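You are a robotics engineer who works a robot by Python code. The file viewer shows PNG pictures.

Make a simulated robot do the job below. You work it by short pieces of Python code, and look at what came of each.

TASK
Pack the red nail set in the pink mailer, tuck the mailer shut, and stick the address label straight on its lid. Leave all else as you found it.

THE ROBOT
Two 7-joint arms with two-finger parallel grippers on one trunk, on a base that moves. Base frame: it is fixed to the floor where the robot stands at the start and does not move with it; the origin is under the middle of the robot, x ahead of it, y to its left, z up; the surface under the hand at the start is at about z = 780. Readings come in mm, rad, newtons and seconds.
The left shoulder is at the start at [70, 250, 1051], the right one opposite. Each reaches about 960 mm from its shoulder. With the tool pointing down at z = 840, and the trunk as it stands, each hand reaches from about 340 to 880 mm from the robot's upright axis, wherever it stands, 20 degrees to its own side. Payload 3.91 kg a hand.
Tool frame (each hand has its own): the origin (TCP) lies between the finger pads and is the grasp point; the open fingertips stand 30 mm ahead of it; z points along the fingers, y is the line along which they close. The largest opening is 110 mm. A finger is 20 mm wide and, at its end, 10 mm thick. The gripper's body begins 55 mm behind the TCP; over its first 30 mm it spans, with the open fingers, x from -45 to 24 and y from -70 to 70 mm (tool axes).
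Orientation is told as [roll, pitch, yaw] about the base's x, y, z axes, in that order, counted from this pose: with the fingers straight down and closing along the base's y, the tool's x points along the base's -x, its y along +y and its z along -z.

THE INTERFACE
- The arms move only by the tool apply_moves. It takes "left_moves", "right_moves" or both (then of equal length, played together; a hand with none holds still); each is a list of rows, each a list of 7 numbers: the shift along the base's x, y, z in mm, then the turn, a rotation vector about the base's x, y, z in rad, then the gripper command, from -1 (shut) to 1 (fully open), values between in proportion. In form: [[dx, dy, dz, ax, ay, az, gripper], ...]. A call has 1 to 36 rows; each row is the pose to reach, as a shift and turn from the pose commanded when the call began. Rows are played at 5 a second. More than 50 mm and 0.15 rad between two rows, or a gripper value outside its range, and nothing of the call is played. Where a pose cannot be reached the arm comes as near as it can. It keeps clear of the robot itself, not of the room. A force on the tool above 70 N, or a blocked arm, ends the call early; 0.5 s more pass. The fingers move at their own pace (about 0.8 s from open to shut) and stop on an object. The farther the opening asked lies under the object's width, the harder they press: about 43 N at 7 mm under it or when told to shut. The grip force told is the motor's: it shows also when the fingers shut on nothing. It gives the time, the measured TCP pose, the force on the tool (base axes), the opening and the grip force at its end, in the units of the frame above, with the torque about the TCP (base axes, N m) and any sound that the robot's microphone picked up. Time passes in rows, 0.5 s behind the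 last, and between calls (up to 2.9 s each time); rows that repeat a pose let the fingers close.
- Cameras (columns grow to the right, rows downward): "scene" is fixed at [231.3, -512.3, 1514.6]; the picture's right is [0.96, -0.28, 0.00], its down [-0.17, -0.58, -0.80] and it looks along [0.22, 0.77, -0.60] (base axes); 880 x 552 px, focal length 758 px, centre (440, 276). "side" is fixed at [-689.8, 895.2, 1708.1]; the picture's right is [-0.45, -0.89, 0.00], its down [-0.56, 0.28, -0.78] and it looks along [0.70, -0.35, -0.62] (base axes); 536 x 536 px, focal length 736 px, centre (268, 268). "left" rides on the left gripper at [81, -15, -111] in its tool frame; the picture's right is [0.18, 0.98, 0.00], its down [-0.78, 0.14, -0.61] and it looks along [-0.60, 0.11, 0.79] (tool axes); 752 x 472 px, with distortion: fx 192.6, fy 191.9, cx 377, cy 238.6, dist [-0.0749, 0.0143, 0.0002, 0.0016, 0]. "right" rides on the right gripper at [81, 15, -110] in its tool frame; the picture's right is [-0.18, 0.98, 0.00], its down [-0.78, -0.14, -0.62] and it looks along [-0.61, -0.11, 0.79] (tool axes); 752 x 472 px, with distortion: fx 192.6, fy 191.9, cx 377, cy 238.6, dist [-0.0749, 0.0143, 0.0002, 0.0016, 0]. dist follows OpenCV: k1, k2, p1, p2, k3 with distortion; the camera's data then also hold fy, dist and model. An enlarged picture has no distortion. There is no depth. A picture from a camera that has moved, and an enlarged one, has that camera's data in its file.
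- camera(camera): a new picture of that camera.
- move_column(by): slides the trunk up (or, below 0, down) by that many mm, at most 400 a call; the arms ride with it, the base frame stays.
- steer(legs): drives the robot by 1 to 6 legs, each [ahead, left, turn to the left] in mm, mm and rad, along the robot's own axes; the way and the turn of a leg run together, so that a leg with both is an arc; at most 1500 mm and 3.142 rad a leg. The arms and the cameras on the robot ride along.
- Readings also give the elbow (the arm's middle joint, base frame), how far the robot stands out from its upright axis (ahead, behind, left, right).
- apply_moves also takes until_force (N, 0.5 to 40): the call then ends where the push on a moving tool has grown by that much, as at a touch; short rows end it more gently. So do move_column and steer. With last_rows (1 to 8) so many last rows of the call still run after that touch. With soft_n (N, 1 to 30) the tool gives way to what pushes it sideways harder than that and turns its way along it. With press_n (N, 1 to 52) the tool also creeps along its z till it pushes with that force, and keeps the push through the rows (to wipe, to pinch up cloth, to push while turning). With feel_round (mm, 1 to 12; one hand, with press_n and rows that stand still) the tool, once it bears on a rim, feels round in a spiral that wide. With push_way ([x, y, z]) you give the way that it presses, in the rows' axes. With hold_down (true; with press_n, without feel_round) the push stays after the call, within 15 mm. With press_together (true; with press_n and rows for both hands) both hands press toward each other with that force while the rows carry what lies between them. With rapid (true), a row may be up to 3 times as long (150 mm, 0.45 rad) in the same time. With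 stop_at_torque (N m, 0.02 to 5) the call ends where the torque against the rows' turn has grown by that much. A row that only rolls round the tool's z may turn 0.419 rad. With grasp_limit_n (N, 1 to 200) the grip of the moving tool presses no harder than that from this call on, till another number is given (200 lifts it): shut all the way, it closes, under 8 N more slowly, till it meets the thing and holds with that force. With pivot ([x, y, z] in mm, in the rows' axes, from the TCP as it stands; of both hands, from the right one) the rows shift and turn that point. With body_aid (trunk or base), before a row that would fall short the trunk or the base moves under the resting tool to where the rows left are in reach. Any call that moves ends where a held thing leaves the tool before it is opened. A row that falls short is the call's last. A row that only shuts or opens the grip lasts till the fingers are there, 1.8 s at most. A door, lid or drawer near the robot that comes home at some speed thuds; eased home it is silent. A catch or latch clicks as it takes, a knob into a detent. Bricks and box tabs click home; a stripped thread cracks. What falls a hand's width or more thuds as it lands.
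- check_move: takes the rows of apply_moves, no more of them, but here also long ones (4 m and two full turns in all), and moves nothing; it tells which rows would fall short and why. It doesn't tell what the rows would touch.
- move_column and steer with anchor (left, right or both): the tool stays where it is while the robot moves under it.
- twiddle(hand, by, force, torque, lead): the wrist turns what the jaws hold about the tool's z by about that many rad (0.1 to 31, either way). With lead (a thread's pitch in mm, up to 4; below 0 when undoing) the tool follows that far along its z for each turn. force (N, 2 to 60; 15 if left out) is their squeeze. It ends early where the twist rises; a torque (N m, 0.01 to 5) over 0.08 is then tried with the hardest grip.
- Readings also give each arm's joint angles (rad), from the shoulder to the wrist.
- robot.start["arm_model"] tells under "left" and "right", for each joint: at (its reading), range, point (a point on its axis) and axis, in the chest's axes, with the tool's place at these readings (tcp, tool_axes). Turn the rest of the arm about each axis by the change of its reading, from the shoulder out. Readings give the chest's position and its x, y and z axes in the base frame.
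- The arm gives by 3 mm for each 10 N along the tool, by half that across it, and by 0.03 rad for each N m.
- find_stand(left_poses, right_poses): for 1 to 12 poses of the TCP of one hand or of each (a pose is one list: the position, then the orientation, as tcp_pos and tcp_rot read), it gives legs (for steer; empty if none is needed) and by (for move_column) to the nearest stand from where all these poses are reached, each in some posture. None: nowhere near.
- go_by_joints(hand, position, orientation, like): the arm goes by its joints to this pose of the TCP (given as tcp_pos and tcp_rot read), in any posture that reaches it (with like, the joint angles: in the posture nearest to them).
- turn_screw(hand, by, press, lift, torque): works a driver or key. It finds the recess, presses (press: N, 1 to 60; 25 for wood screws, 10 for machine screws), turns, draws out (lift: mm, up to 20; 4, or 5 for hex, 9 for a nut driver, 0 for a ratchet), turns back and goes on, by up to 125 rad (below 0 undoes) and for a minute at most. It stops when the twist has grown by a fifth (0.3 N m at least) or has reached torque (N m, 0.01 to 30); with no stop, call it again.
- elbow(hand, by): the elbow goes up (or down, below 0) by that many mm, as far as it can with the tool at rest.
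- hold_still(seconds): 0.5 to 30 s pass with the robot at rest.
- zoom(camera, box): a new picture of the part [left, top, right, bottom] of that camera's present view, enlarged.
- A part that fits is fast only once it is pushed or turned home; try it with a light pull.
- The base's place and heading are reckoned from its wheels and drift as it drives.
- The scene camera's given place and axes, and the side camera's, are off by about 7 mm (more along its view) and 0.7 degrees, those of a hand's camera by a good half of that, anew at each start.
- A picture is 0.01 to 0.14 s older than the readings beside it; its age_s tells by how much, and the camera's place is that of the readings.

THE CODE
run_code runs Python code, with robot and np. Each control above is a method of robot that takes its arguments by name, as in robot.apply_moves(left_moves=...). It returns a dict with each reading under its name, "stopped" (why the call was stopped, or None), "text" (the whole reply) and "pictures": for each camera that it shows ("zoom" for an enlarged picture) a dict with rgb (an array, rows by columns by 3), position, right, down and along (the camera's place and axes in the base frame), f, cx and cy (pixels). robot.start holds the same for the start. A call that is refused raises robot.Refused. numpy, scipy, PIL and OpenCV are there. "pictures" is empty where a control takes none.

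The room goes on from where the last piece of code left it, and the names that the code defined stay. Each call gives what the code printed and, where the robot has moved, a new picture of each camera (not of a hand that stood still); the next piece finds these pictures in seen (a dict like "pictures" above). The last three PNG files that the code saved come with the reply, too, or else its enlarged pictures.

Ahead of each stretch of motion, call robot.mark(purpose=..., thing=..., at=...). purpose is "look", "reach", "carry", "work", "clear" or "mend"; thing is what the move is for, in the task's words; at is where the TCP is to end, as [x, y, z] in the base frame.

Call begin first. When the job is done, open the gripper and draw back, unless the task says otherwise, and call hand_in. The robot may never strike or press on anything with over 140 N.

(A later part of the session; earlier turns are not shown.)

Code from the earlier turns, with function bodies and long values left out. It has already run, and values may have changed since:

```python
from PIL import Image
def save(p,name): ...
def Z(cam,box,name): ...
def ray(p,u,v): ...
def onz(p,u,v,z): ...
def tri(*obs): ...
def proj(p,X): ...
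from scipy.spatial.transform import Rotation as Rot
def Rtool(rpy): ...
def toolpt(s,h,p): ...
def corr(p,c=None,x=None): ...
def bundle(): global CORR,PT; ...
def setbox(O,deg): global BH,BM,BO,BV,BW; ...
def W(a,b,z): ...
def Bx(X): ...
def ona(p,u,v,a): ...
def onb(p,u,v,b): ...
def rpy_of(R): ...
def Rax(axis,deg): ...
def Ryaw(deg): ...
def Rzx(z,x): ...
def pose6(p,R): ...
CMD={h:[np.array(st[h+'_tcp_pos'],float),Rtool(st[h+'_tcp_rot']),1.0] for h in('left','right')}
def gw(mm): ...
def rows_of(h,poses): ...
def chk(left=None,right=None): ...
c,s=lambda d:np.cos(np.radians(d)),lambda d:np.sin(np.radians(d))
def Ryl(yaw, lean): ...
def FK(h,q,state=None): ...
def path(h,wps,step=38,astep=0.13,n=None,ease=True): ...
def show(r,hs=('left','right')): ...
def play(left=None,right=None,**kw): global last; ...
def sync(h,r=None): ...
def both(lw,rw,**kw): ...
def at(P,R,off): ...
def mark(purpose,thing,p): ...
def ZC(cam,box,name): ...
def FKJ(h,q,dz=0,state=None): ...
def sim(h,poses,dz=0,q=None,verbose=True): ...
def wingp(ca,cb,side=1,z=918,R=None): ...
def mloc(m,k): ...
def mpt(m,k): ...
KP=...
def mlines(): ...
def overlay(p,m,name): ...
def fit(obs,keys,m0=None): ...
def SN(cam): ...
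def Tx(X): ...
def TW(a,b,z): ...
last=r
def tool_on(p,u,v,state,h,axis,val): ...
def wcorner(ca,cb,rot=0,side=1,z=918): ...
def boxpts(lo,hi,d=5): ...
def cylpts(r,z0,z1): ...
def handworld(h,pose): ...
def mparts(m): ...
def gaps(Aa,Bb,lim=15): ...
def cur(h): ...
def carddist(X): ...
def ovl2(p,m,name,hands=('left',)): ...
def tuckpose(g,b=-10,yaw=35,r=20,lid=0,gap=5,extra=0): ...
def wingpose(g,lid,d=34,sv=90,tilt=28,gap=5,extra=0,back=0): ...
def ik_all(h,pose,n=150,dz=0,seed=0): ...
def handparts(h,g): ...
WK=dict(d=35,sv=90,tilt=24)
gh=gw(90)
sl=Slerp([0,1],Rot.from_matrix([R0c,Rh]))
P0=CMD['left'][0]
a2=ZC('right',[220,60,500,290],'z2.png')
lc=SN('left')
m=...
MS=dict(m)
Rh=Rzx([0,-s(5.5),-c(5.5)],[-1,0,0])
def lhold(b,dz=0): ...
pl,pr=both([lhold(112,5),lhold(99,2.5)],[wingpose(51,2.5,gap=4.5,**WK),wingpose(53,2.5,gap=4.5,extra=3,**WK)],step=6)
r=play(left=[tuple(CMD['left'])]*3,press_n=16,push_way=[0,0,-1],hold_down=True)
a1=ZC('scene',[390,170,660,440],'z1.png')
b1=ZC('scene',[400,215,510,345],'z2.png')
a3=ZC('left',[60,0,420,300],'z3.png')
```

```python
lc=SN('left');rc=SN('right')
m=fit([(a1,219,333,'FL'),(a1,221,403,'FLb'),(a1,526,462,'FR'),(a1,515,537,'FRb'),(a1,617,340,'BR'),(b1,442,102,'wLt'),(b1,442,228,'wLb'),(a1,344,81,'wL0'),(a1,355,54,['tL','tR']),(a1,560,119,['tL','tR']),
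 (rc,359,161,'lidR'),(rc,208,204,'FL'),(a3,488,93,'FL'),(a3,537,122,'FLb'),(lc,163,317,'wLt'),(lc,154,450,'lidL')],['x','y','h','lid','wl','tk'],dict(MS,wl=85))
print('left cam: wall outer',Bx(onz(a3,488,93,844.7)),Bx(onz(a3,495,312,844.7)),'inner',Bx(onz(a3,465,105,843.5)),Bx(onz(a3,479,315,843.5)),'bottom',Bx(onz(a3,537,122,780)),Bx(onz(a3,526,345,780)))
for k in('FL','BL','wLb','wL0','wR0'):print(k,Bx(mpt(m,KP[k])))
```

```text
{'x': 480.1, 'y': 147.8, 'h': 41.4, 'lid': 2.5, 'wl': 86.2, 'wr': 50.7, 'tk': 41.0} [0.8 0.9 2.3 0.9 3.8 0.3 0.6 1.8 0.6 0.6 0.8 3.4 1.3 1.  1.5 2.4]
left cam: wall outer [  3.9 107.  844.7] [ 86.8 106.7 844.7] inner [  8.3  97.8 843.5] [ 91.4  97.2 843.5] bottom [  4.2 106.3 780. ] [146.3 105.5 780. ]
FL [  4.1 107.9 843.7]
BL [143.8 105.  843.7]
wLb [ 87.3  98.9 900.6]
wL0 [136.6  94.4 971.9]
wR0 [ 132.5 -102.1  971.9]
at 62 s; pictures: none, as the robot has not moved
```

```python
MS=dict(m);setbox((MS['x'],MS['y']),MS['h']);sync('right')
def wingpose(g,lid,d=35,sv=90,tilt=24,gap=5,extra=0,back=0):
    e=np.array([-s(lid),0,c(lid)]);n=np.array([-c(lid),0,-s(lid)]);w=np.array([0,-1.,0])
    u=w*c(g)+n*s(g);u2=w*c(g+extra)+n*s(g+extra)
    R=Rzx(-e*c(tilt)-u2*s(tilt),-u2)
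    P=np.array([138.3,-98.0,844.8])+sv*e+(d+8)*u-8*u2
    return (at(W(*P),R,[0,0,30+back]),R,gw(gap))
seq=[wingpose(g,2.5,extra=e,gap=4.5) for g,e in ((57,3),(64,3),(72,3),(80,3),(87,2.5),(92,2),(94,1))]+[wingpose(94,2.5,extra=1,gap=0)]
mark('work','right wing of the pink mailer',seq[-1][0])
r=play(right=seq,grasp_limit_n=25);show(r,('left',))
seq=[wingpose(94,l,extra=1,gap=0) for l in (4,7,10,13,16,19,21)]
mark('work','lid of the pink mailer',wingpose(94,38)[0])
r=play(right=seq,until_force=12);show(r,('left',))
a1=ZC('scene',[390,200,560,370],'z1.png')
a2=ZC('right',[220,100,500,300],'z2.png')
a3=ZC('left',[60,0,420,300],'z3.png')
```

```text
t 64.5 stopped: None
  right box [ 85.8 -94.5 960.8] cmd [ 86.1 -94.6 960. ] rot err 0.3 F(box) [-0.2  1.3 -0.2] M [-0.11, -0.08, 0.13] w 2.0 gf 32.2 q [1.532, 0.131, -1.625, 1.569, -1.962, 1.192, 0.881]
   left_still pressing with 16
   right joints allow a turn about the tool's z of [2.793, -3.84]
t 64.5 stopped: None
  left box [ 91.2 161.4 867.7] cmd [ 91.1 161.6 868.2] rot err 0.3 F(box) [ 1.6  1.4 15.5] M [-0.64, -0.51, 0.07] w 91.0 gf 0.1 q [1.063, 1.281, -1.349, 2.213, 1.279, -1.318, 1.682]
   left_still pressing with 16
   right joints allow a turn about the tool's z of [2.793, -3.84]
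t 66.6 stopped: None
  right box [ 53.6 -94.4 940.2] cmd [ 52.3 -94.6 937.5] rot err 1.0 F(box) [ 1.  -0.5  3.7] M [0.03, -0.24, 0.01] w 2.1 gf 26.5 q [1.424, 0.283, -1.67, 1.841, -2.459, 1.035, 1.18]
   left_still pressing with 16
   right joints allow a turn about the tool's z of [2.618, -5.411]
t 66.6 stopped: None
  left box [ 91.1 161.3 867.7] cmd [ 91.1 161.6 868.2] rot err 0.4 F(box) [ 1.   3.1 16.2] M [-0.68, -0.51, 0.09] w 90.9 gf 0.5 q [1.063, 1.281, -1.349, 2.21, 1.278, -1.318, 1.682]
   left_still pressing with 16
   right joints allow a turn about the tool's z of [2.618, -5.411]
at 67 s; pictures: scene, right, side, z1.png, z2.png, z3.png
```

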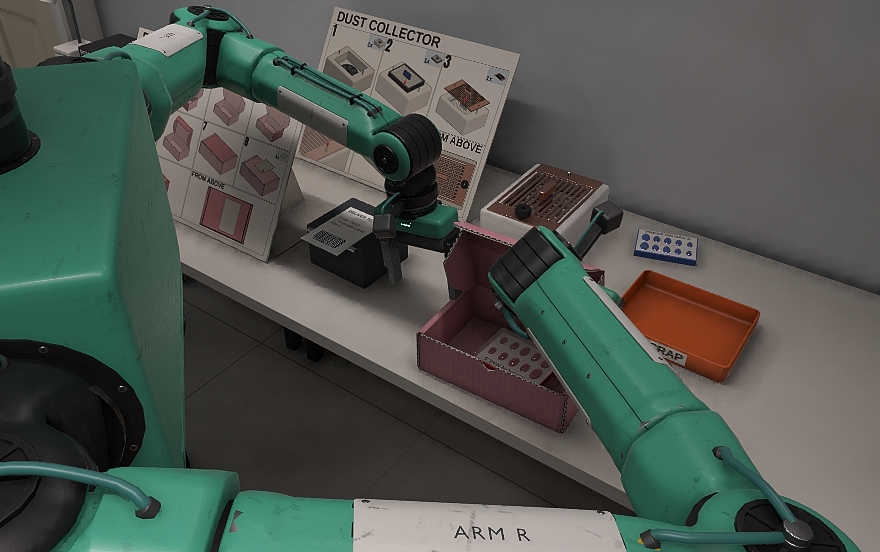

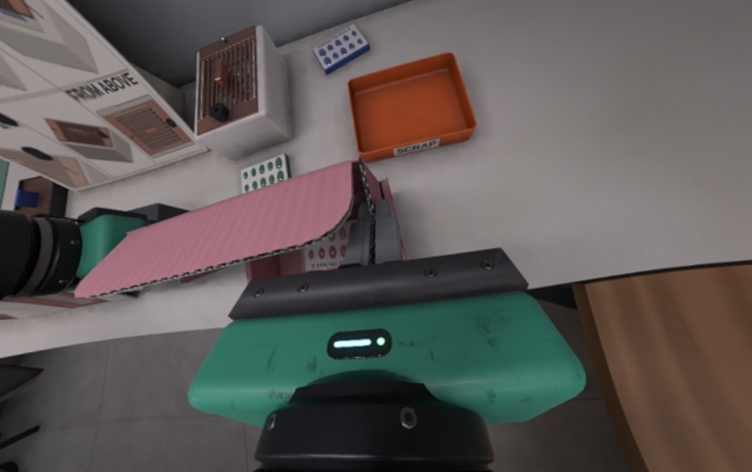

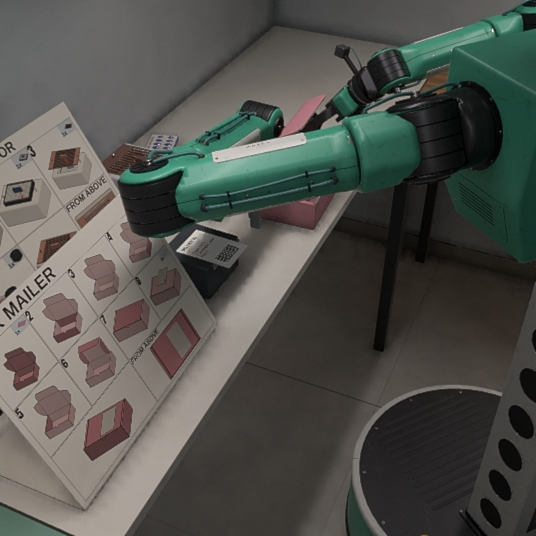

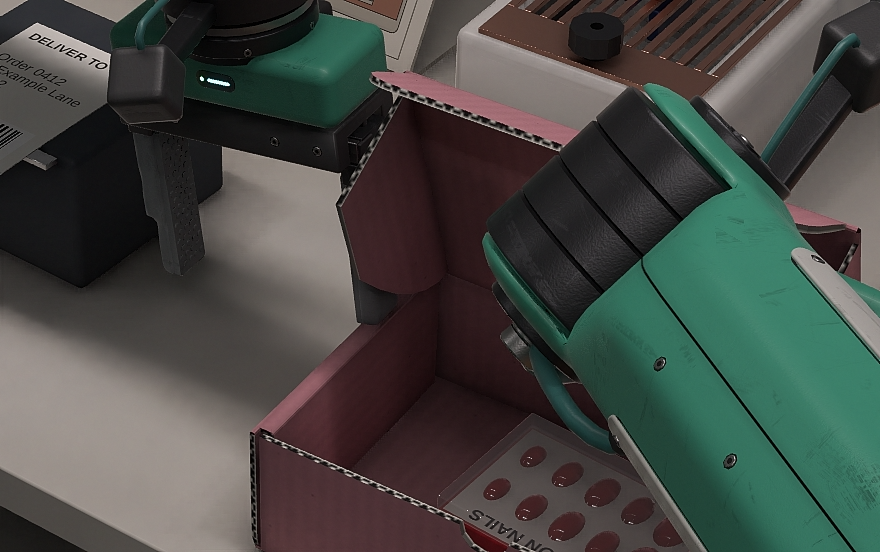

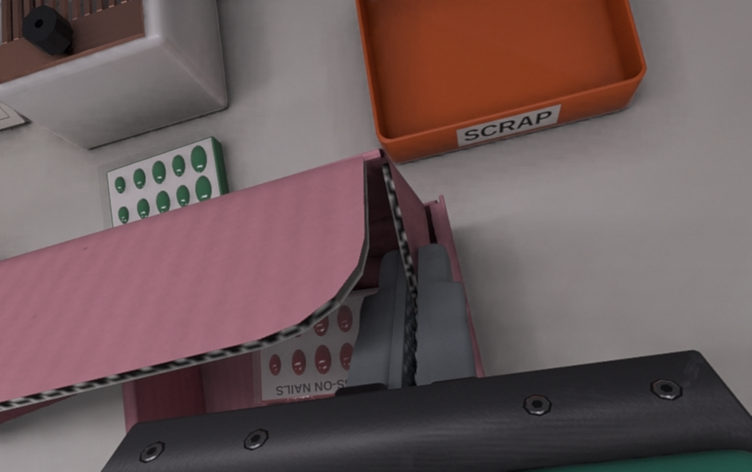

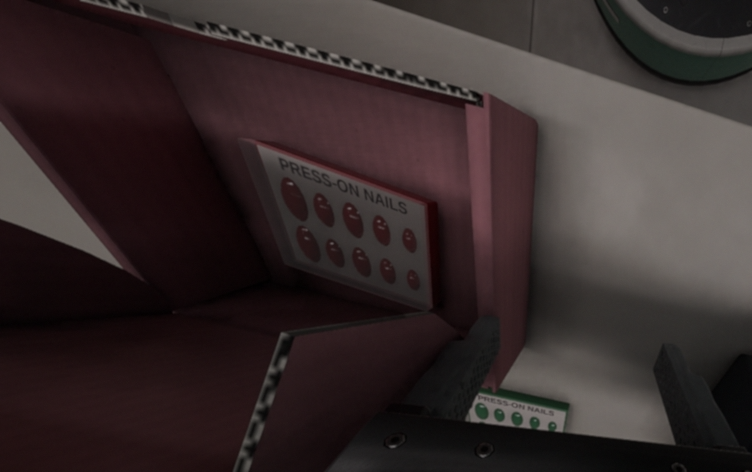

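```python
seq=[wingpose(94,l,extra=1,gap=0) for l in (23,25,27,29,31,33,35,37,39,41)]
rr=robot.check_move(right_moves=rows_of('right',seq));print(rr['text'])
import re
mm=re.search(r'row (\d+)',rr['text']) if 'short' in rr['text'] else None
if mm: seq=seq[:int(mm.group(1))-1]
print(len(seq))
mark('work','lid of the pink mailer',seq[-1][0])
r=play(right=seq,until_force=12);show(r,('left',))
a1=ZC('scene',[390,200,560,370],'z1.png')
a2=ZC('right',[220,100,500,300],'z2.png')
a3=ZC('left',[60,0,420,300],'z3.png')
```

```text
right hand would fall short: row 8, 9, 10 (row 8: joint 5 at its end (1 is at the shoulder); short by 6.0 mm and 0.052 rad; another posture of the arm reaches the last pose; with body_aid the robot looks for a place from which the rows are in reach)
7
t 68.9 stopped: None
  right box [ 33.1 -95.  919.4] cmd [ 32.4 -94.6 914. ] rot err 0.6 F(box) [-0.3  1.5  5.6] M [-0.01, -0.31, 0.04] w 2.1 gf 26.7 q [1.091, 0.367, -1.477, 1.939, -2.876, 1.016, 1.126]
   left_still pressing with 16
   right joints allow a turn about the tool's z of [0.0, 0.0]
t 68.9 stopped: None
  left box [ 91.  161.4 867.7] cmd [ 91.1 161.6 868.2] rot err 0.4 F(box) [ 1.1  1.  16.1] M [-0.66, -0.5, 0.09] w 91.0 gf 0.6 q [1.063, 1.281, -1.349, 2.21, 1.279, -1.318, 1.682]
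   left_still pressing with 16
   right joints allow a turn about the tool's z of [0.0, 0.0]
at 69 s; pictures: scene, right, side, z1.png, z2.png, z3.png
```

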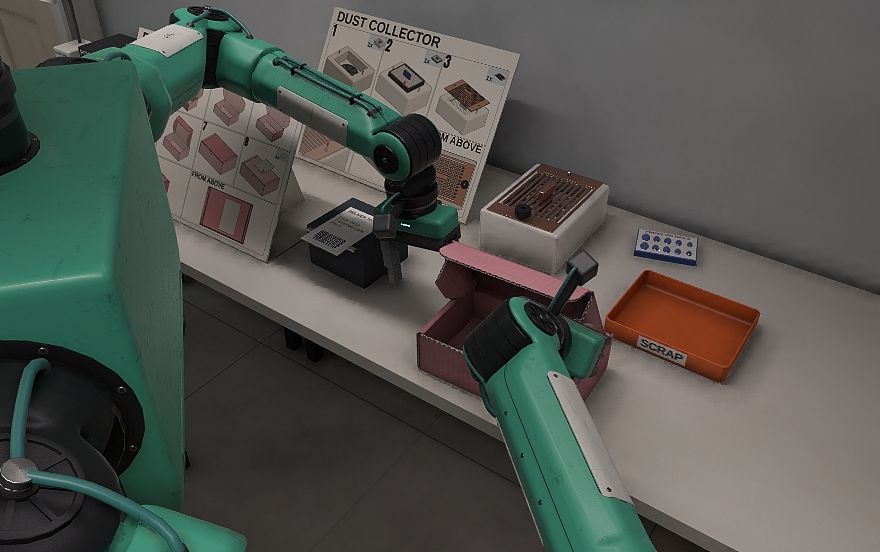

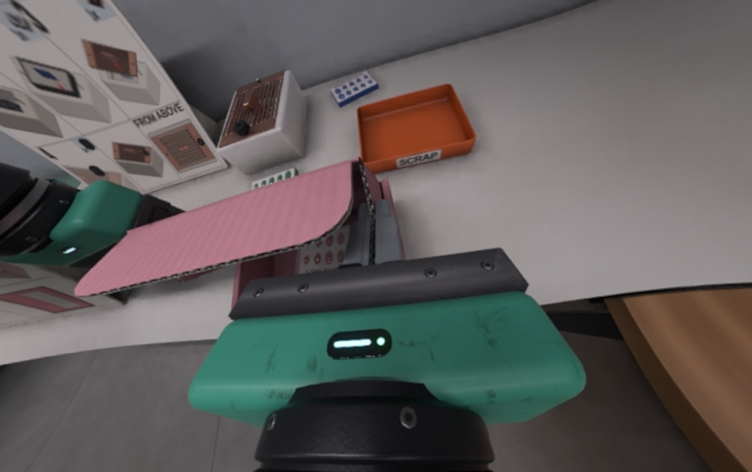

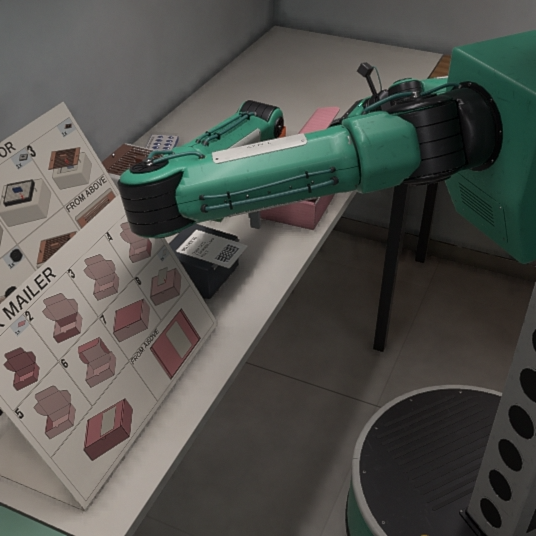

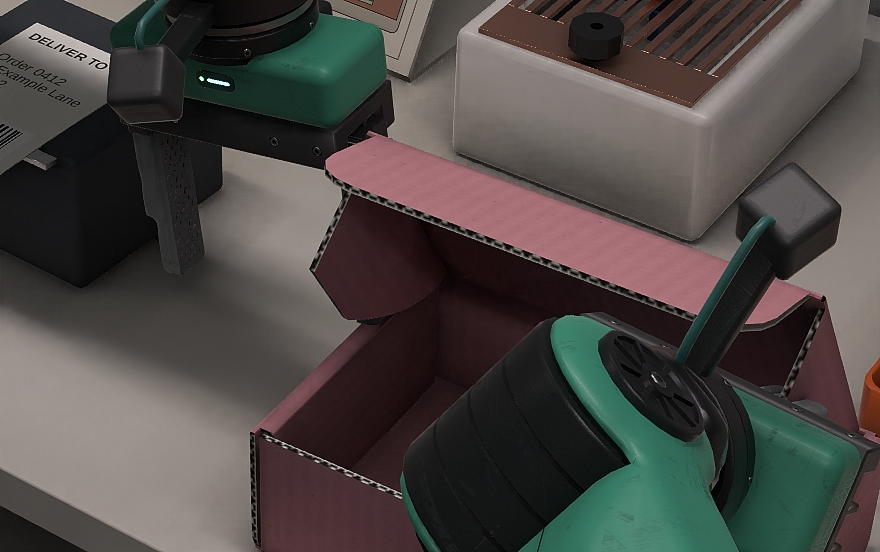

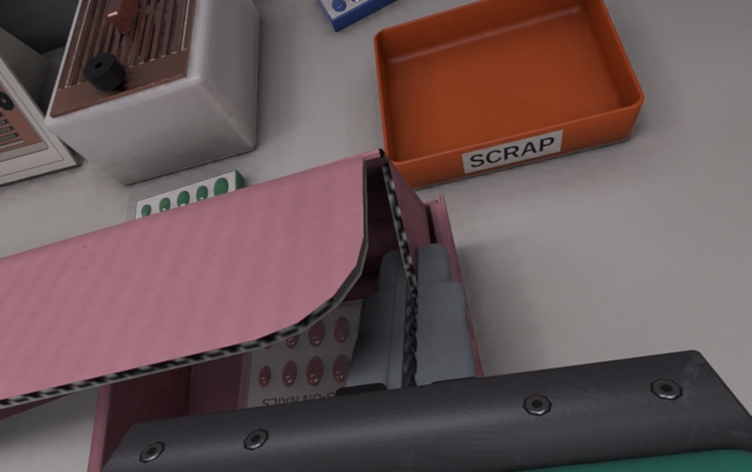

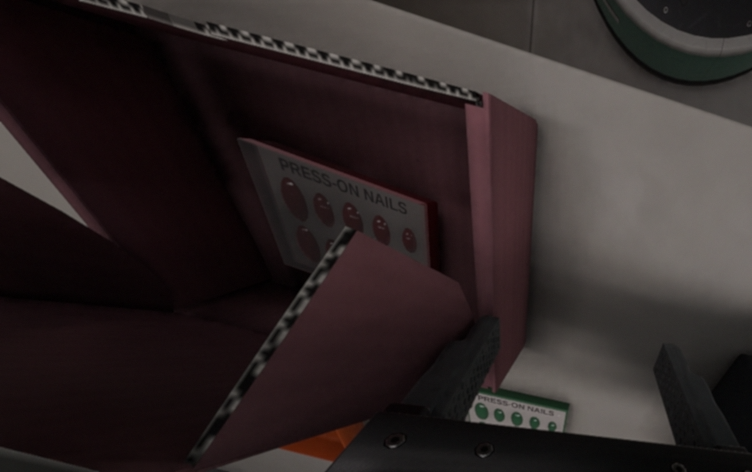

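```python
def bright(p,n,g=0.55): Image.fromarray((255*(p['rgb']/255.)**g).astype(np.uint8)).save(n)
m=fit([(a1,250,432,'FL'),(a1,312,270,'wLt'),(a1,344,318,'wLb'),(a1,370,133,'lidL'),(a1,825,299,'lidR'),(a1,380,199,['tL','tR']),(a1,680,313,['tL','tR']),
 (a2,383,153,'lidR'),(a2,443,197,'BR'),(a3,488,93,'FL'),(a3,537,122,'FLb'),(a3,351,229,'wLt'),(a3,193,462,'wL0')],['x','y','h','lid','wl','tk'],dict(MS,lid=34,wr=94))
b1=ZC('scene',[420,255,510,345],'z1.png');bright(b1,'z1.png')
b2=ZC('left',[0,80,340,330],'z2.png');bright(b2,'z2.png',.45)
b3=ZC('scene',[550,280,640,400],'z3.png');bright(b3,'z3.png',.7)
```

```text
{'x': 478.6, 'y': 145.0, 'h': 40.7, 'lid': 32.1, 'wl': 83.8, 'wr': 94.0, 'tk': 40.5} [1.4 1.1 1.9 0.7 2.  0.3 0.3 1.8 0.9 0.8 1.1 0.6 0.9]
at 69 s; pictures: z1.png, z2.png, z3.png
```

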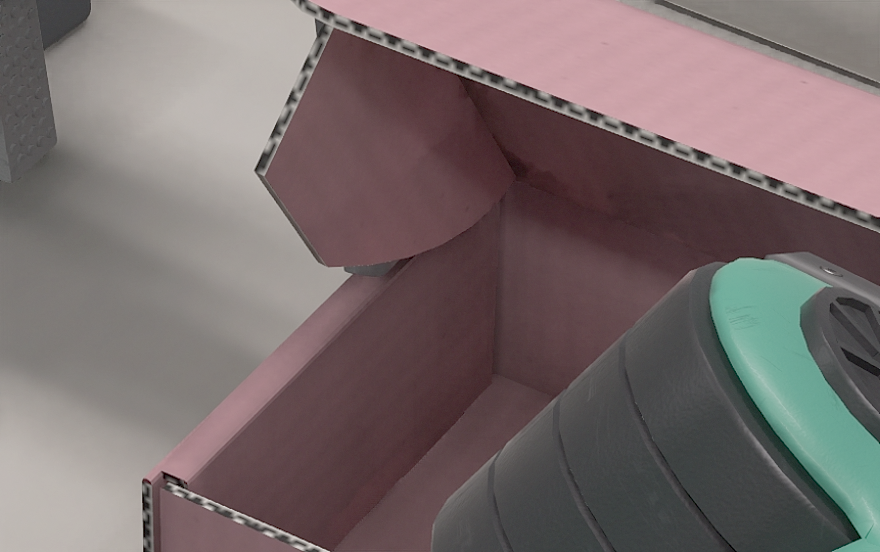

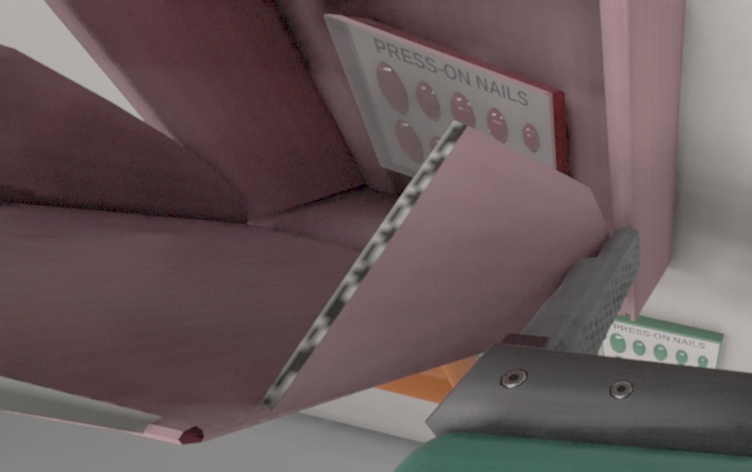

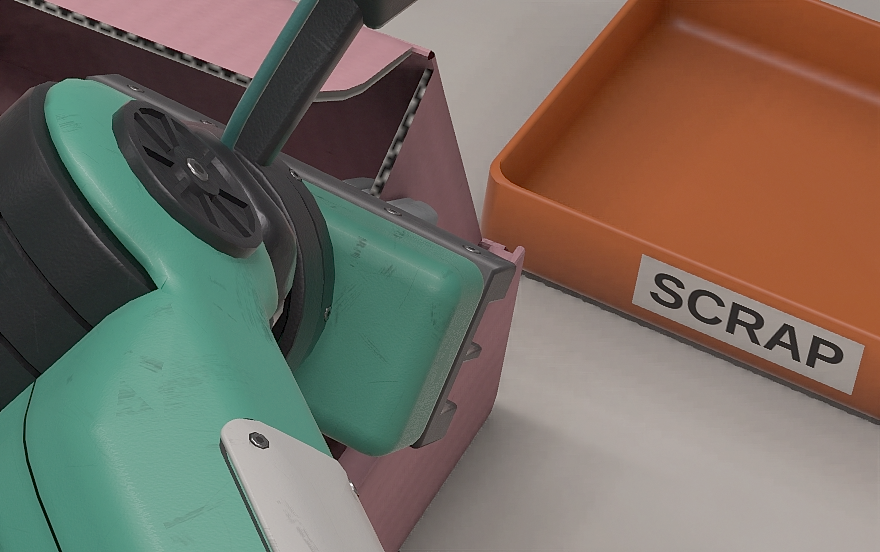

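```python
print(Bx(last['right_elbow']))
Hh=W(138.3,0,844.8);Pc,Rc,_=cur('right');tipc=Pc+Rc@[0,0,20]
def lidmore(dl,dp,g=-1):
    R=Rax(BW,-dp)@Rc
    return (at(Hh+Rax(BW,-dl)@(tipc-Hh),R,[0,0,20]),R,g)
keep=list(CMD['right']);sync('right')
for f in (1,.6,.4,.2,0):
    print(f,robot.check_move(right_moves=rows_of('right',[lidmore(x,x*f) for x in np.arange(1,15,1.)]))['text'][:150])
CMD['right']=keep
for dl,dp in((12,12),(12,8),(12,5)):
    so=[(q,e) for q,e in ik_all('right',lidmore(dl,dp),80) if q[4]<-2]
    print(dl,dp,[(q.round(2).tolist(),Bx(e)) for q,e in so[:1]],gaps(handworld('right',lidmore(dl,dp)),mparts(dict(m,lid=32.5+dl)),14))
for dl,dp in((0,0),(10,0),(12,2)): print(dl,dp,gaps(handworld('right',lidmore(dl,dp)),mparts(dict(m,lid=32.5+dl)),24))
```

```text
[-401.  -344.1  996.6]
1 right hand would fall short: row 1, 2, 3, 4, 5, 6, 7, 8, 9, 10, 11, 12, 13, 14 (row 1: joint 5 at its end (1 is at the shoulder); short by 4.0 mm and 
0.6 right hand would fall short: row 1, 2, 3, 4, 5, 6, 7, 8, 9, 10, 11, 12, 13, 14 (row 1: joint 5 at its end (1 is at the shoulder); short by 4.0 mm and 
0.4 right hand would fall short: row 1, 2, 3, 4, 5, 6, 7, 8, 9, 10, 11, 12, 13, 14 (row 1: joint 5 at its end (1 is at the shoulder); short by 4.0 mm and 
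0.2 right hand would fall short: row 1, 2, 3, 4, 5, 6, 7, 8, 9, 10, 11, 12, 13, 14 (row 1: joint 5 at its end (1 is at the shoulder); short by 4.0 mm and 
0 right hand would fall short: row 1, 2, 3, 4, 5, 6, 7, 8, 9, 10, 11, 12, 13, 14 (row 1: joint 5 at its end (1 is at the shoulder); short by 4.0 mm and 
12 12 [] [(0.7, 'f+', 'wr'), (1.6, 'f-', 'wr'), (11.1, 'body', 'tuck')]
12 8 [] [(0.8, 'f+', 'wr'), (1.6, 'f-', 'wr'), (5.9, 'body', 'tuck')]
12 5 [] [(0.7, 'f+', 'wr'), (1.7, 'f-', 'wr'), (2.7, 'body', 'tuck')]
0 0 [(0.6, 'f+', 'wr'), (1.8, 'f-', 'wr'), (10.7, 'body', 'tuck'), (21.8, 'f-', 'lid'), (22.5, 'f+', 'lid'), (22.5, 'f-', 'tuck')]
10 0 [(0.5, 'body', 'tuck'), (0.8, 'f+', 'wr'), (1.7, 'f-', 'wr'), (10.9, 'f-', 'tuck'), (14.7, 'f+', 'tuck'), (23.1, 'f-', 'lid'), (23.8, 'f+', 'lid')]
12 2 [(0.5, 'body', 'tuck'), (0.8, 'f+', 'wr'), (1.7, 'f-', 'wr'), (11.0, 'f-', 'tuck'), (14.8, 'f+', 'tuck'), (23.2, 'f-', 'lid'), (23.9, 'f+', 'lid')]
at 69 s; pictures: scene, side
```

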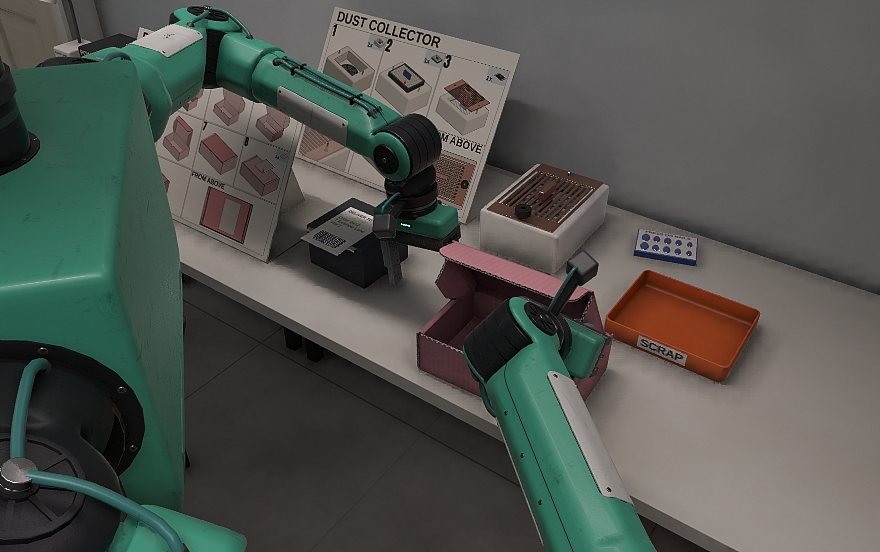

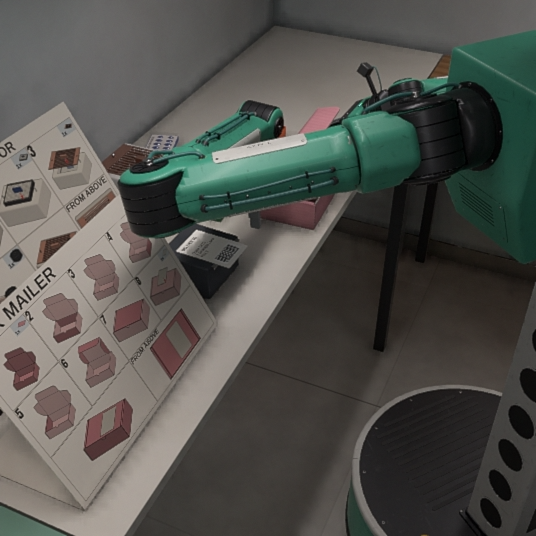

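```python
def ik_elb(h,pose,ez,dz=0,q=None):
    q=np.array(last[h+'_joint angles'] if q is None else q,float)
    for it in range(150):
        P,R,pts,J=FKJ(h,q,dz)
        je=np.array([np.cross(J[3:,i],pts[3]-pts[i])[2]/300 if i<3 else 0 for i in range(7)])
        e=np.r_[(pose[0]-P)/300,Rot.from_matrix(pose[1]@R.T).as_rotvec(),(ez-pts[3][2])/300];J7=np.vstack([J,je])
        if np.linalg.norm(e)<1e-3: break
        dq=J7.T@np.linalg.solve(J7@J7.T+1e-4*np.eye(7),e);q=q+dq*min(1,.06/np.abs(dq).max())
    return q,pts[3],np.linalg.norm(e)
for dz in (0,-60,-120):
    for ez in (1000,950,900,860,830,800):
        o=[ik_elb('right',lidmore(d,d),ez+dz,dz) for d in (0,6,12,16)]
        print(dz,ez+dz,'q5',[round(x[0][4],2) for x in o],'q2',[round(x[0][1],2) for x in o],'elbow',o[2][1],'err %.3f'%max(x[2] for x in o))
rc=SN('right')
print('wood corner',onz(rc,605,297,780),onz(rc,700,465,780),onz(rc,750,292,780))
```

```text
0 1000 q5 [np.float64(-2.87), np.float64(-3.06), np.float64(-3.29), np.float64(-3.44)] q2 [np.float64(0.36), np.float64(0.39), np.float64(0.41), np.float64(0.42)] elbow [ 401.7 -392.8 1000. ] err 0.000
0 950 q5 [np.float64(-2.87), np.float64(-3.04), np.float64(-3.25), np.float64(-3.41)] q2 [np.float64(0.34), np.float64(0.38), np.float64(0.41), np.float64(0.42)] elbow [ 371.3 -392.4  950. ] err 0.001
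0 900 q5 [np.float64(-2.89), np.float64(-3.03), np.float64(-3.21), np.float64(-3.35)] q2 [np.float64(0.28), np.float64(0.34), np.float64(0.38), np.float64(0.4)] elbow [ 333.8 -381.   900. ] err 0.001
0 860 q5 [np.float64(-2.92), np.float64(-3.02), np.float64(-3.16), np.float64(-3.29)] q2 [np.float64(0.2), np.float64(0.27), np.float64(0.32), np.float64(0.35)] elbow [ 296.7 -360.9  860. ] err 0.001
0 830 q5 [np.float64(-2.95), np.float64(-3.01), np.float64(-3.12), np.float64(-3.22)] q2 [np.float64(0.11), np.float64(0.19), np.float64(0.25), np.float64(0.29)] elbow [ 262.4 -335.7  830.1] err 0.001
0 800 q5 [np.float64(-3.02), np.float64(-3.01), np.float64(-3.07), np.float64(-3.13)] q2 [np.float64(-0.1), np.float64(0.05), np.float64(0.14), np.float64(0.18)] elbow [ 216.2 -292.   800. ] err 0.001
-60 940 q5 [np.float64(-2.75), np.float64(-2.92), np.float64(-3.12), np.float64(-3.27)] q2 [np.float64(0.34), np.float64(0.38), np.float64(0.42), np.float64(0.43)] elbow [ 400.8 -394.8  940. ] err 0.001
-60 890 q5 [np.float64(-2.78), np.float64(-2.92), np.float64(-3.1), np.float64(-3.23)] q2 [np.float64(0.29), np.float64(0.35), np.float64(0.39), np.float64(0.42)] elbow [ 373.9 -386.6  890. ] err 0.000
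-60 840 q5 [np.float64(-2.82), np.float64(-2.93), np.float64(-3.07), np.float64(-3.19)] q2 [np.float64(0.21), np.float64(0.28), np.float64(0.34), np.float64(0.37)] elbow [ 340.  -367.5  840. ] err 0.000
-60 800 q5 [np.float64(-2.88), np.float64(-2.94), np.float64(-3.05), np.float64(-3.15)] q2 [np.float64(0.11), np.float64(0.2), np.float64(0.27), np.float64(0.31)] elbow [ 305.4 -340.6  800. ] err 0.000
-60 770 q5 [np.float64(-2.94), np.float64(-2.96), np.float64(-3.03), np.float64(-3.11)] q2 [np.float64(-0.02), np.float64(0.1), np.float64(0.18), np.float64(0.23)] elbow [ 271.9 -308.7  770. ] err 0.001
-60 740 q5 [np.float64(-3.07), np.float64(-3.04), np.float64(-3.02), np.float64(-3.05)] q2 [np.float64(-0.27), np.float64(-0.22), np.float64(0.03), np.float64(0.1)] elbow [ 221.8 -251.   740.1] err 0.050
-120 880 q5 [np.float64(-2.66), np.float64(-2.8), np.float64(-2.97), np.float64(-3.1)] q2 [np.float64(0.29), np.float64(0.35), np.float64(0.4), np.float64(0.42)] elbow [ 403.9 -387.4  880. ] err 0.001
-120 830 q5 [np.float64(-2.71), np.float64(-2.82), np.float64(-2.96), np.float64(-3.08)] q2 [np.float64(0.22), np.float64(0.29), np.float64(0.35), np.float64(0.38)] elbow [ 380.4 -370.9  830. ] err 0.000
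-120 780 q5 [np.float64(-2.79), np.float64(-2.85), np.float64(-2.96), np.float64(-3.05)] q2 [np.float64(0.11), np.float64(0.2), np.float64(0.27), np.float64(0.32)] elbow [ 349.2 -342.8  780. ] err 0.001
-120 740 q5 [np.float64(-2.89), np.float64(-2.9), np.float64(-2.96), np.float64(-3.03)] q2 [np.float64(-0.05), np.float64(0.08), np.float64(0.18), np.float64(0.23)] elbow [ 315.5 -306.8  740.1] err 0.001
-120 710 q5 [np.float64(-3.02), np.float64(-2.97), np.float64(-2.98), np.float64(-3.02)] q2 [np.float64(-0.24), np.float64(-0.08), np.float64(0.06), np.float64(0.13)] elbow [ 279.6 -263.1  710.1] err 0.035
-120 680 q5 [np.float64(-3.01), np.float64(-3.05), np.float64(-3.02), np.float64(-3.01)] q2 [np.float64(-0.23), np.float64(-0.27), np.float64(-0.21), np.float64(-0.07)] elbow [ 212.8 -173.4  684.6] err 0.163
wood corner [ 658.5 -131.1  780. ] [ 550.6 -209.2  780. ] [ 725.2 -225.9  780. ]
at 69 s; pictures: none, as the robot has not moved
```

```python
print(Bx(CMD['right'][0]),Bx(Pc),'pitch',np.degrees(np.arccos(-Rc[2,2])))
for dp0,dp1 in((0,0),(-1,-2),(-1.5,-3),(-2,-4),(-2,-5)):
    sq=[lidmore(x,dp0+(dp1-dp0)*x/14) for x in np.arange(2,15,2.)]
    print(dp0,dp1,robot.check_move(right_moves=rows_of('right',sq))['text'][:170],[round(float(ik_elb('right',p,990)[0][4]),2) for p in sq[::3]])
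for dl,dp in((10,-3),(12,-3.5),(14,-4)):
    H=handworld('right',lidmore(dl,dp))
    print(dl,[(tk,gaps(H,{'t':mparts(dict(m,lid=32.3+dl,tk=tk))['tuck']},8)) for tk in(40,35,30,25)])
```

```text
[ 32.4 -94.6 914. ] [ 33.1 -95.  919.4] pitch 59.106263071169394
0 0 right hand would fall short: row 2, 3, 4, 5, 6, 7 (row 2: joint 5 at its end (1 is at the shoulder); short by 4.0 mm and 0.017 rad; another posture of the arm reaches the [-2.88, -2.9, -2.93]
-1 -2 right hand would fall short: row 5, 6, 7 (row 5: joint 5 at its end (1 is at the shoulder); short by 3.0 mm and 0.0 rad; another posture of the arm reaches the last pose; [-2.85, -2.86, -2.87]
-1.5 -3 every row is in reach [-2.83, -2.84, -2.85]
-2 -4 every row is in reach [-2.82, -2.82, -2.82]
-2 -5 every row is in reach [-2.82, -2.81, -2.8]
10 [(40, [(0.9, 'body', 't')]), (35, [(1.6, 'body', 't')]), (30, [(4.6, 'body', 't')]), (25, [])]
12 [(40, [(0.5, 'body', 't'), (5.1, 'f-', 't')]), (35, [(0.8, 'body', 't')]), (30, [(1.3, 'body', 't')]), (25, [(6.2, 'body', 't')])]
14 [(40, [(0.6, 'body', 't'), (1.9, 'f-', 't'), (7.8, 'f+', 't')]), (35, [(1.0, 'body', 't'), (6.0, 'f-', 't')]), (30, [(0.2, 'body', 't')]), (25, [(2.6, 'body', 't')])]
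at 69 s; pictures: scene, side
```

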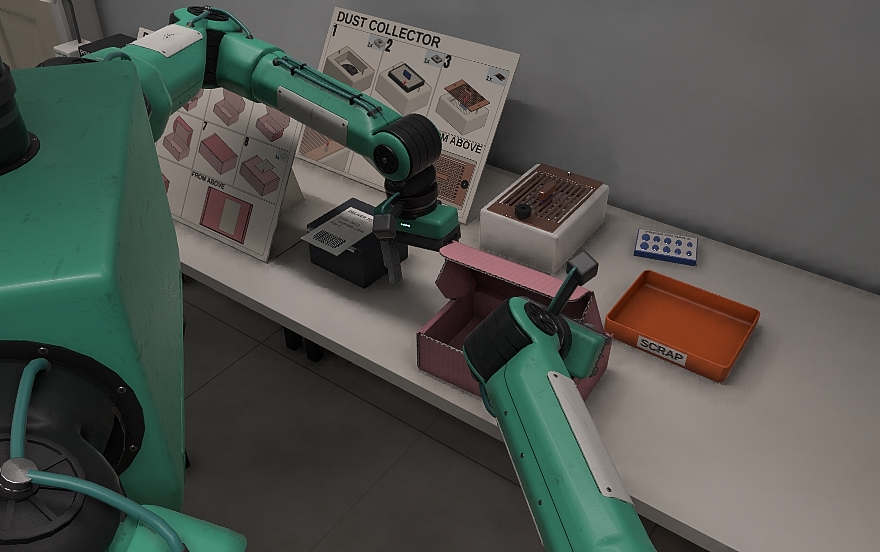

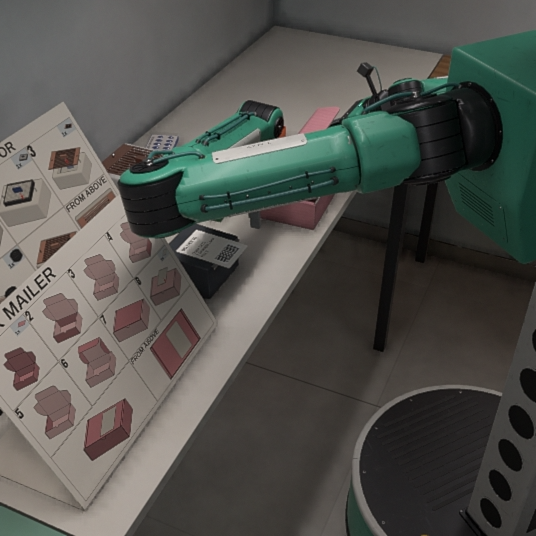

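```python
sq=[lidmore(x,-1.5-1.5*x/14) for x in (2.5,4.5,6.5,8.5,10.5,12.5)]
mark('work','lid of the pink mailer',sq[-1][0])
r=play(right=sq,until_force=12,grasp_limit_n=10);show(r,('left',))
a1=ZC('scene',[390,210,630,440],'z1.png')
a2=ZC('right',[220,100,500,300],'z2.png')
a3=ZC('left',[0,0,400,320],'z3.png');bright(a3,'z3.png')
```

```text
t 70.4 stopped: None
  right box [ 23.3 -94.2 904.6] cmd [ 21.8 -95.  899.7] rot err 1.9 F(box) [1.  0.3 6. ] M [0.23, -0.46, 0.26] w 2.8 gf 11.2 q [1.068, 0.382, -1.487, 1.951, -2.883, 1.007, 1.117]
   left_still pressing with 16
   right joints allow a turn about the tool's z of [2.269, -4.363]
t 70.4 stopped: None
  left box [ 91.1 161.1 867.7] cmd [ 91.1 161.6 868.2] rot err 0.4 F(box) [ 1.5  1.2 15.9] M [-0.63, -0.49, 0.04] w 91.0 gf 0.2 q [1.063, 1.281, -1.349, 2.21, 1.279, -1.318, 1.681]
   left_still pressing with 16
   right joints allow a turn about the tool's z of [2.269, -4.363]
at 70 s; pictures: scene, right, side, z1.png, z2.png, z3.png
```

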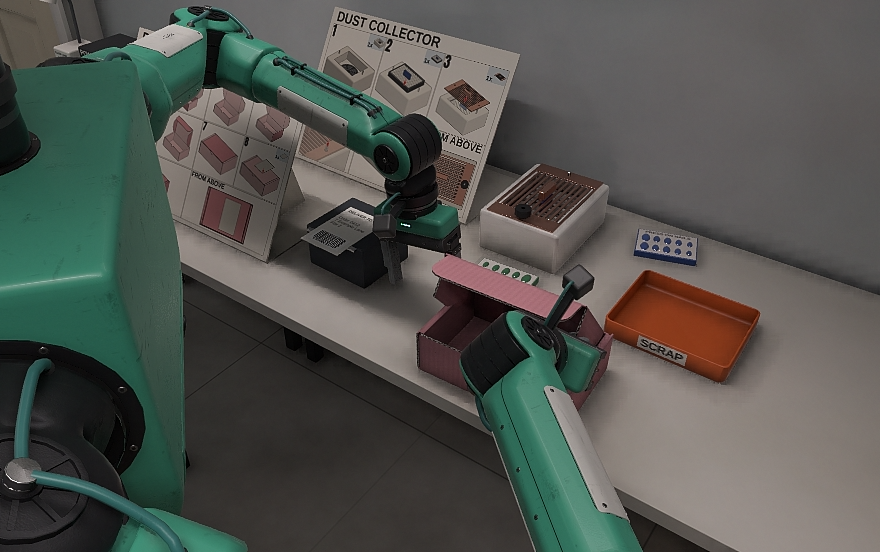

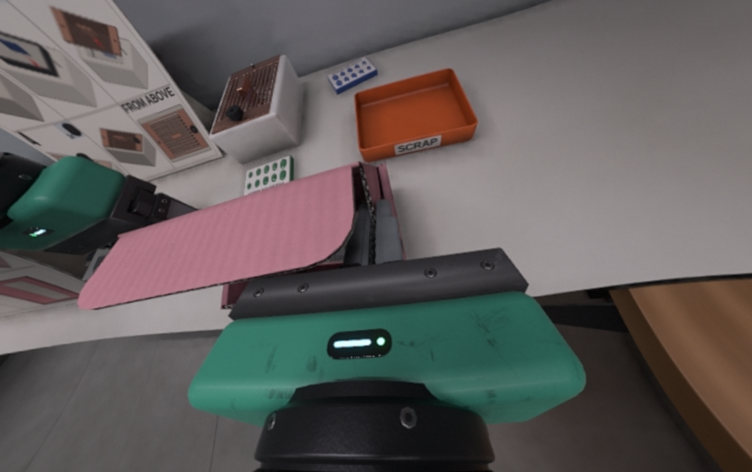

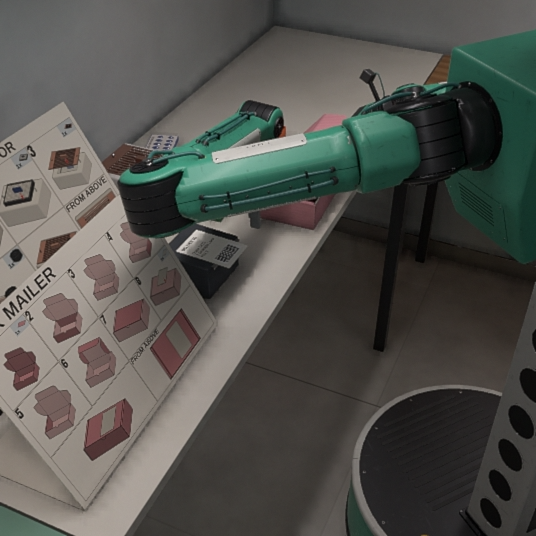

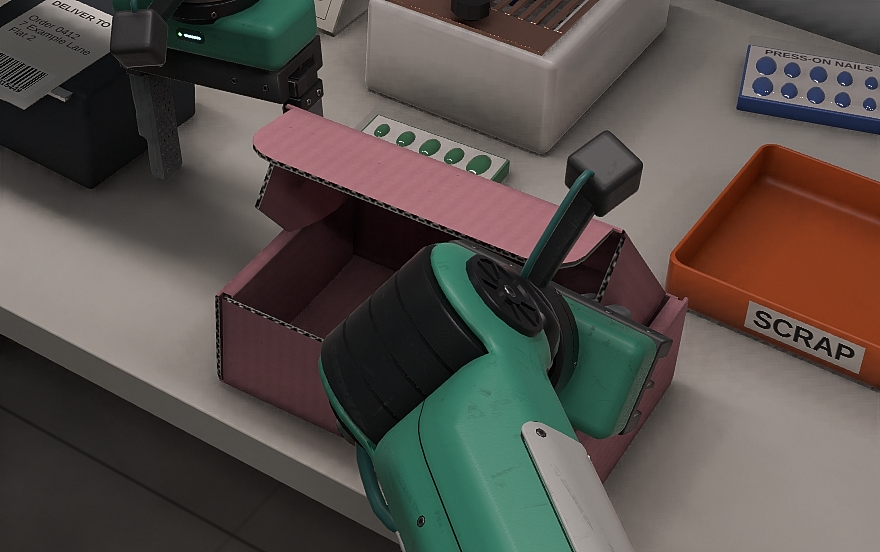

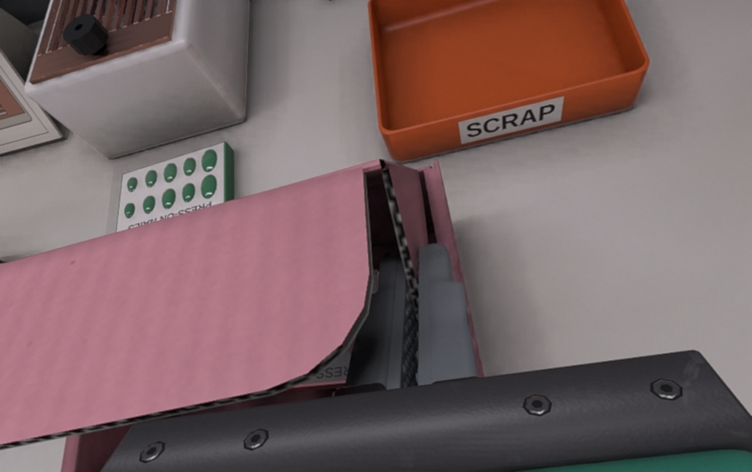

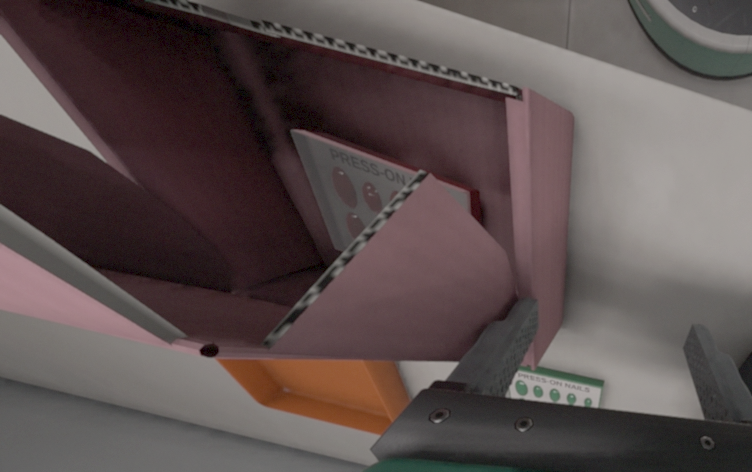

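```python
m=fit([(a1,215,295,'FL'),(a1,220,380,'FLb'),(a1,256,207,'wLt'),(a1,286,105,'lidL'),(a1,624,231,'lidR'),(a1,300,173,['tL','tR']),(a1,510,257,['tL','tR']),(a1,688,299,'BR'),
 (a2,383,163,'lidR'),(a2,438,161,'BR'),(a3,527,88,'FL'),(a3,573,116,'FLb'),(a3,426,173,'wLt'),(a3,268,345,'wL0'),(a3,209,350,'lidL')],['x','y','h','lid','wl','tk'],dict(MS,lid=42,wr=94))
for k in('FL','FR','BR','lidL','lidR','tL','tR'):print(k,Bx(mpt(m,KP[k])))
MS.update(lid=m['lid'],tk=m['tk'],wl=87,wr=92,x=(MS['x']+m['x'])/2,y=(MS['y']+m['y'])/2,h=(MS['h']+m['h'])/2);setbox((MS['x'],MS['y']),MS['h'])
gt=gw(50)
def pushpose(lid,tk,pitch=0,b=35,dc=38,off=0):
    t=lid+tk;P=np.array([138.3-135*s(lid)-dc*s(t),b,844.5+135*c(lid)+dc*c(t)])+(1.4+off)*np.array([c(t),0,s(t)])
    R=Rzx([s(pitch),0,-c(pitch)],[-1,0,0])
    return (at(W(*P),R,[-9,0,30]),R,gt)
sync('left');P0=CMD['left'][0];CMD['left'][0]=P0+[0,0,-4.5];CMD['left'][1]=Rh
tg=pushpose(MS['lid'],MS['tk'],off=10)
pl=path('left',[(P0+BW*6+[0,0,18],Rh,gh),(W(72,162,945),Rh,gw(80)),(W(40,135,995),tg[1],gw(62)),(W(12,70,1002),tg[1],gt),tg],step=30)
mp=mparts(MS);RH=handworld('right',cur('right'))
for pz in pl: H=handworld('left',pz);print(Bx(pz[0]),gaps(H,mp,14),gaps(H,RH,40))
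pp=[pushpose(42,65),pushpose(55,90,5),pushpose(62,106,10),pushpose(70,103,12)]
chk(pl+pp)
q=None
for pz in [pl[3],pl[-1]]+pp:
    q=sim('left',[pz],q=q);print('   card',carddist(FKJ('left',q)[2][3]))
```

```text
{'x': 479.2, 'y': 146.0, 'h': 41.0, 'lid': 40.4, 'wl': 87.0, 'wr': 94.0, 'tk': 40.5} [1.6 0.1 1.4 1.4 1.6 0.1 0.1 1.  0.9 1.  0.2 1.  0.9 0.7 1.3]
FL [ -1.2 108.3 843.7]
FR [  -2.5 -109.7  843.7]
BR [ 137.2 -110.6  843.7]
lidL [ 49.6  95.6 946.8]
lidR [ 48.4 -97.6 946.8]
tL [ -6.8  72.3 955.8]
tR [ -7.7 -73.7 955.8]
[ 91.5 166.9 878.5] [(8.0, 'f-', 'wl'), (10.2, 'f-', 'wallL'), (11.0, 'f-', 'lid')] []
[ 88.1 167.  906.4] [(10.5, 'f-', 'wl'), (12.1, 'f-', 'lid')] []
[ 77.2 163.8 933.8] [(11.1, 'f-', 'wl'), (12.9, 'f-', 'lid')] []
[ 65.  158.2 959.8] [(9.7, 'f-', 'wl'), (11.4, 'f-', 'lid')] []
[ 50.  146.1 985.3] [(10.8, 'f-', 'lid'), (12.0, 'f-', 'tuck')] []
[ 36.3 129.7 996.4] [] []
[  23.5  104.4 1000.2] [] []
[  13.3   75.2 1002. ] [] []
[  7.6  47.6 998.4] [(12.9, 'f+', 'tuck'), (12.9, 'f-', 'tuck')] []
[  6.1  35.  994.6] [(8.9, 'f+', 'tuck'), (8.9, 'f-', 'tuck')] []
every row is in reach
  tcp [ 65.  158.2 959.8] err 0 0.0 q [1.23, 1.25, -1.26, 2.29, 1.47, -1.56, 1.76] elbow [ 106.7  539.5 1128.5] wrist [  64.6  172.  1149.3]
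   card 144.07542644587966
  tcp [  6.1  35.  994.6] err 0 0.0 q [1.39, 0.81, -1.32, 2.16, 1.54, -1.74, 2.04] elbow [ 154.8  368.9 1124.1] wrist [   6.    35.  1184.6]
   card 134.09666377908047
  tcp [  2.2  35.  965.1] err 0 0.0 q [1.36, 0.82, -1.37, 2.16, 1.48, -1.69, 2.05] elbow [ 153.3  370.8 1113.7] wrist [   2.1   35.  1155.1]
   card 127.2984040019034
  tcp [ -6.8  35.  920.7] err 0 0.0 q [1.32, 0.79, -1.47, 2.2, 1.31, -1.66, 2.11] elbow [ 151.4  361.5 1099.1] wrist [ -23.5   35.1 1110. ]
   card 126.78382436281339
  tcp [ -4.2  35.  899. ] err 0 0.0 q [1.31, 0.77, -1.54, 2.21, 1.19, -1.66, 2.15] elbow [ 150.5  354.3 1093.3] wrist [ -37.3   35.1 1086.1]
   card 129.96028835835716
  tcp [ -9.6  35.  880.6] err 0 0.0 q [1.29, 0.75, -1.58, 2.21, 1.12, -1.66, 2.18] elbow [ 148.9  347.5 1085.4] wrist [ -49.2   35.1 1066.4]
   card 132.97487743337874
at 70 s; pictures: scene, side
```

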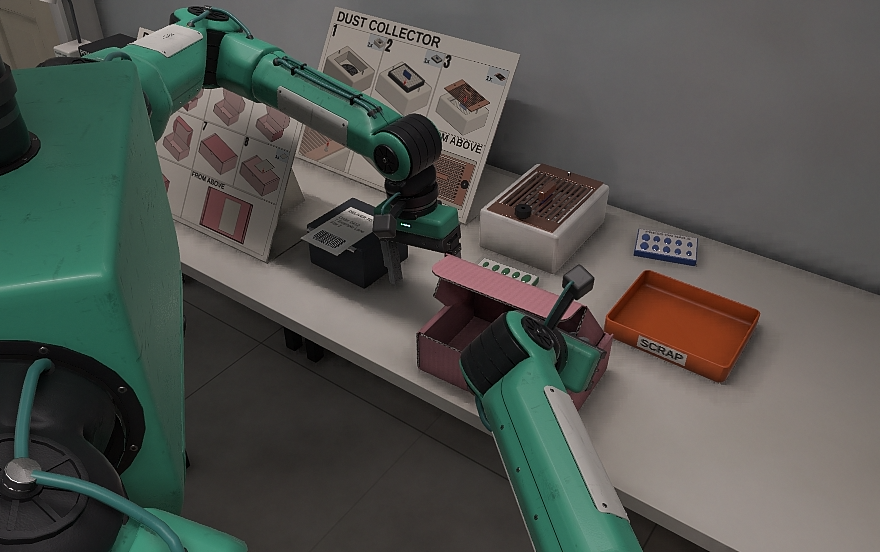

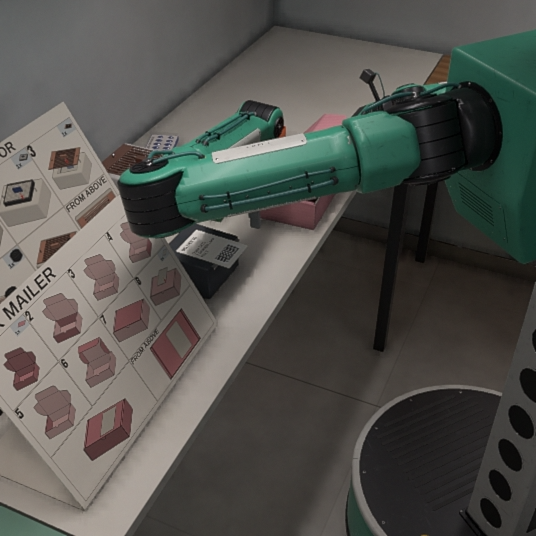

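```python
tg=pushpose(MS['lid'],MS['tk'],off=3)
pl=path('left',[(P0+BW*6+[0,0,18],Rh,gh),(W(72,166,945),Rh,gw(80)),(W(40,138,998),tg[1],gw(62)),(W(14,70,1002),tg[1],gt),tg],step=30)
mark('reach','front flap of the pink mailer',tg[0])
r=play(left=pl);show(r,('right',));print(carddist(r['left_elbow']))
a1=ZC('scene',[390,210,630,440],'z1.png')
a2=ZC('right',[40,100,500,340],'z2.png')
a3=ZC('left',[150,60,600,320],'z3.png');bright(a3,'z3.png',.7)
```

```text
t 72.8 stopped: None
  left box [  4.6  34.3 986.7] cmd [  5.   35.  987.7] rot err 0.3 F(box) [0.5 0.4 1.5] M [-0.03, 0.01, -0.03] w 50.8 gf 0.1 q [1.339, 0.801, -1.281, 2.175, 1.508, -1.763, 2.066]
   left joints allow a turn about the tool's z of [5.061, -0.873]
t 72.8 stopped: None
  right box [ 23.7 -95.4 901.4] cmd [ 23.  -94.5 899.7] rot err 1.8 F(box) [ 1.4 -0.3  3.4] M [0.18, -0.45, 0.2] w 2.8 gf 10.7 q [1.068, 0.384, -1.491, 1.953, -2.883, 1.012, 1.112]
   left joints allow a turn about the tool's z of [5.061, -0.873]
132.92673496187052
at 73 s; pictures: scene, left, side, z1.png, z2.png, z3.png
```

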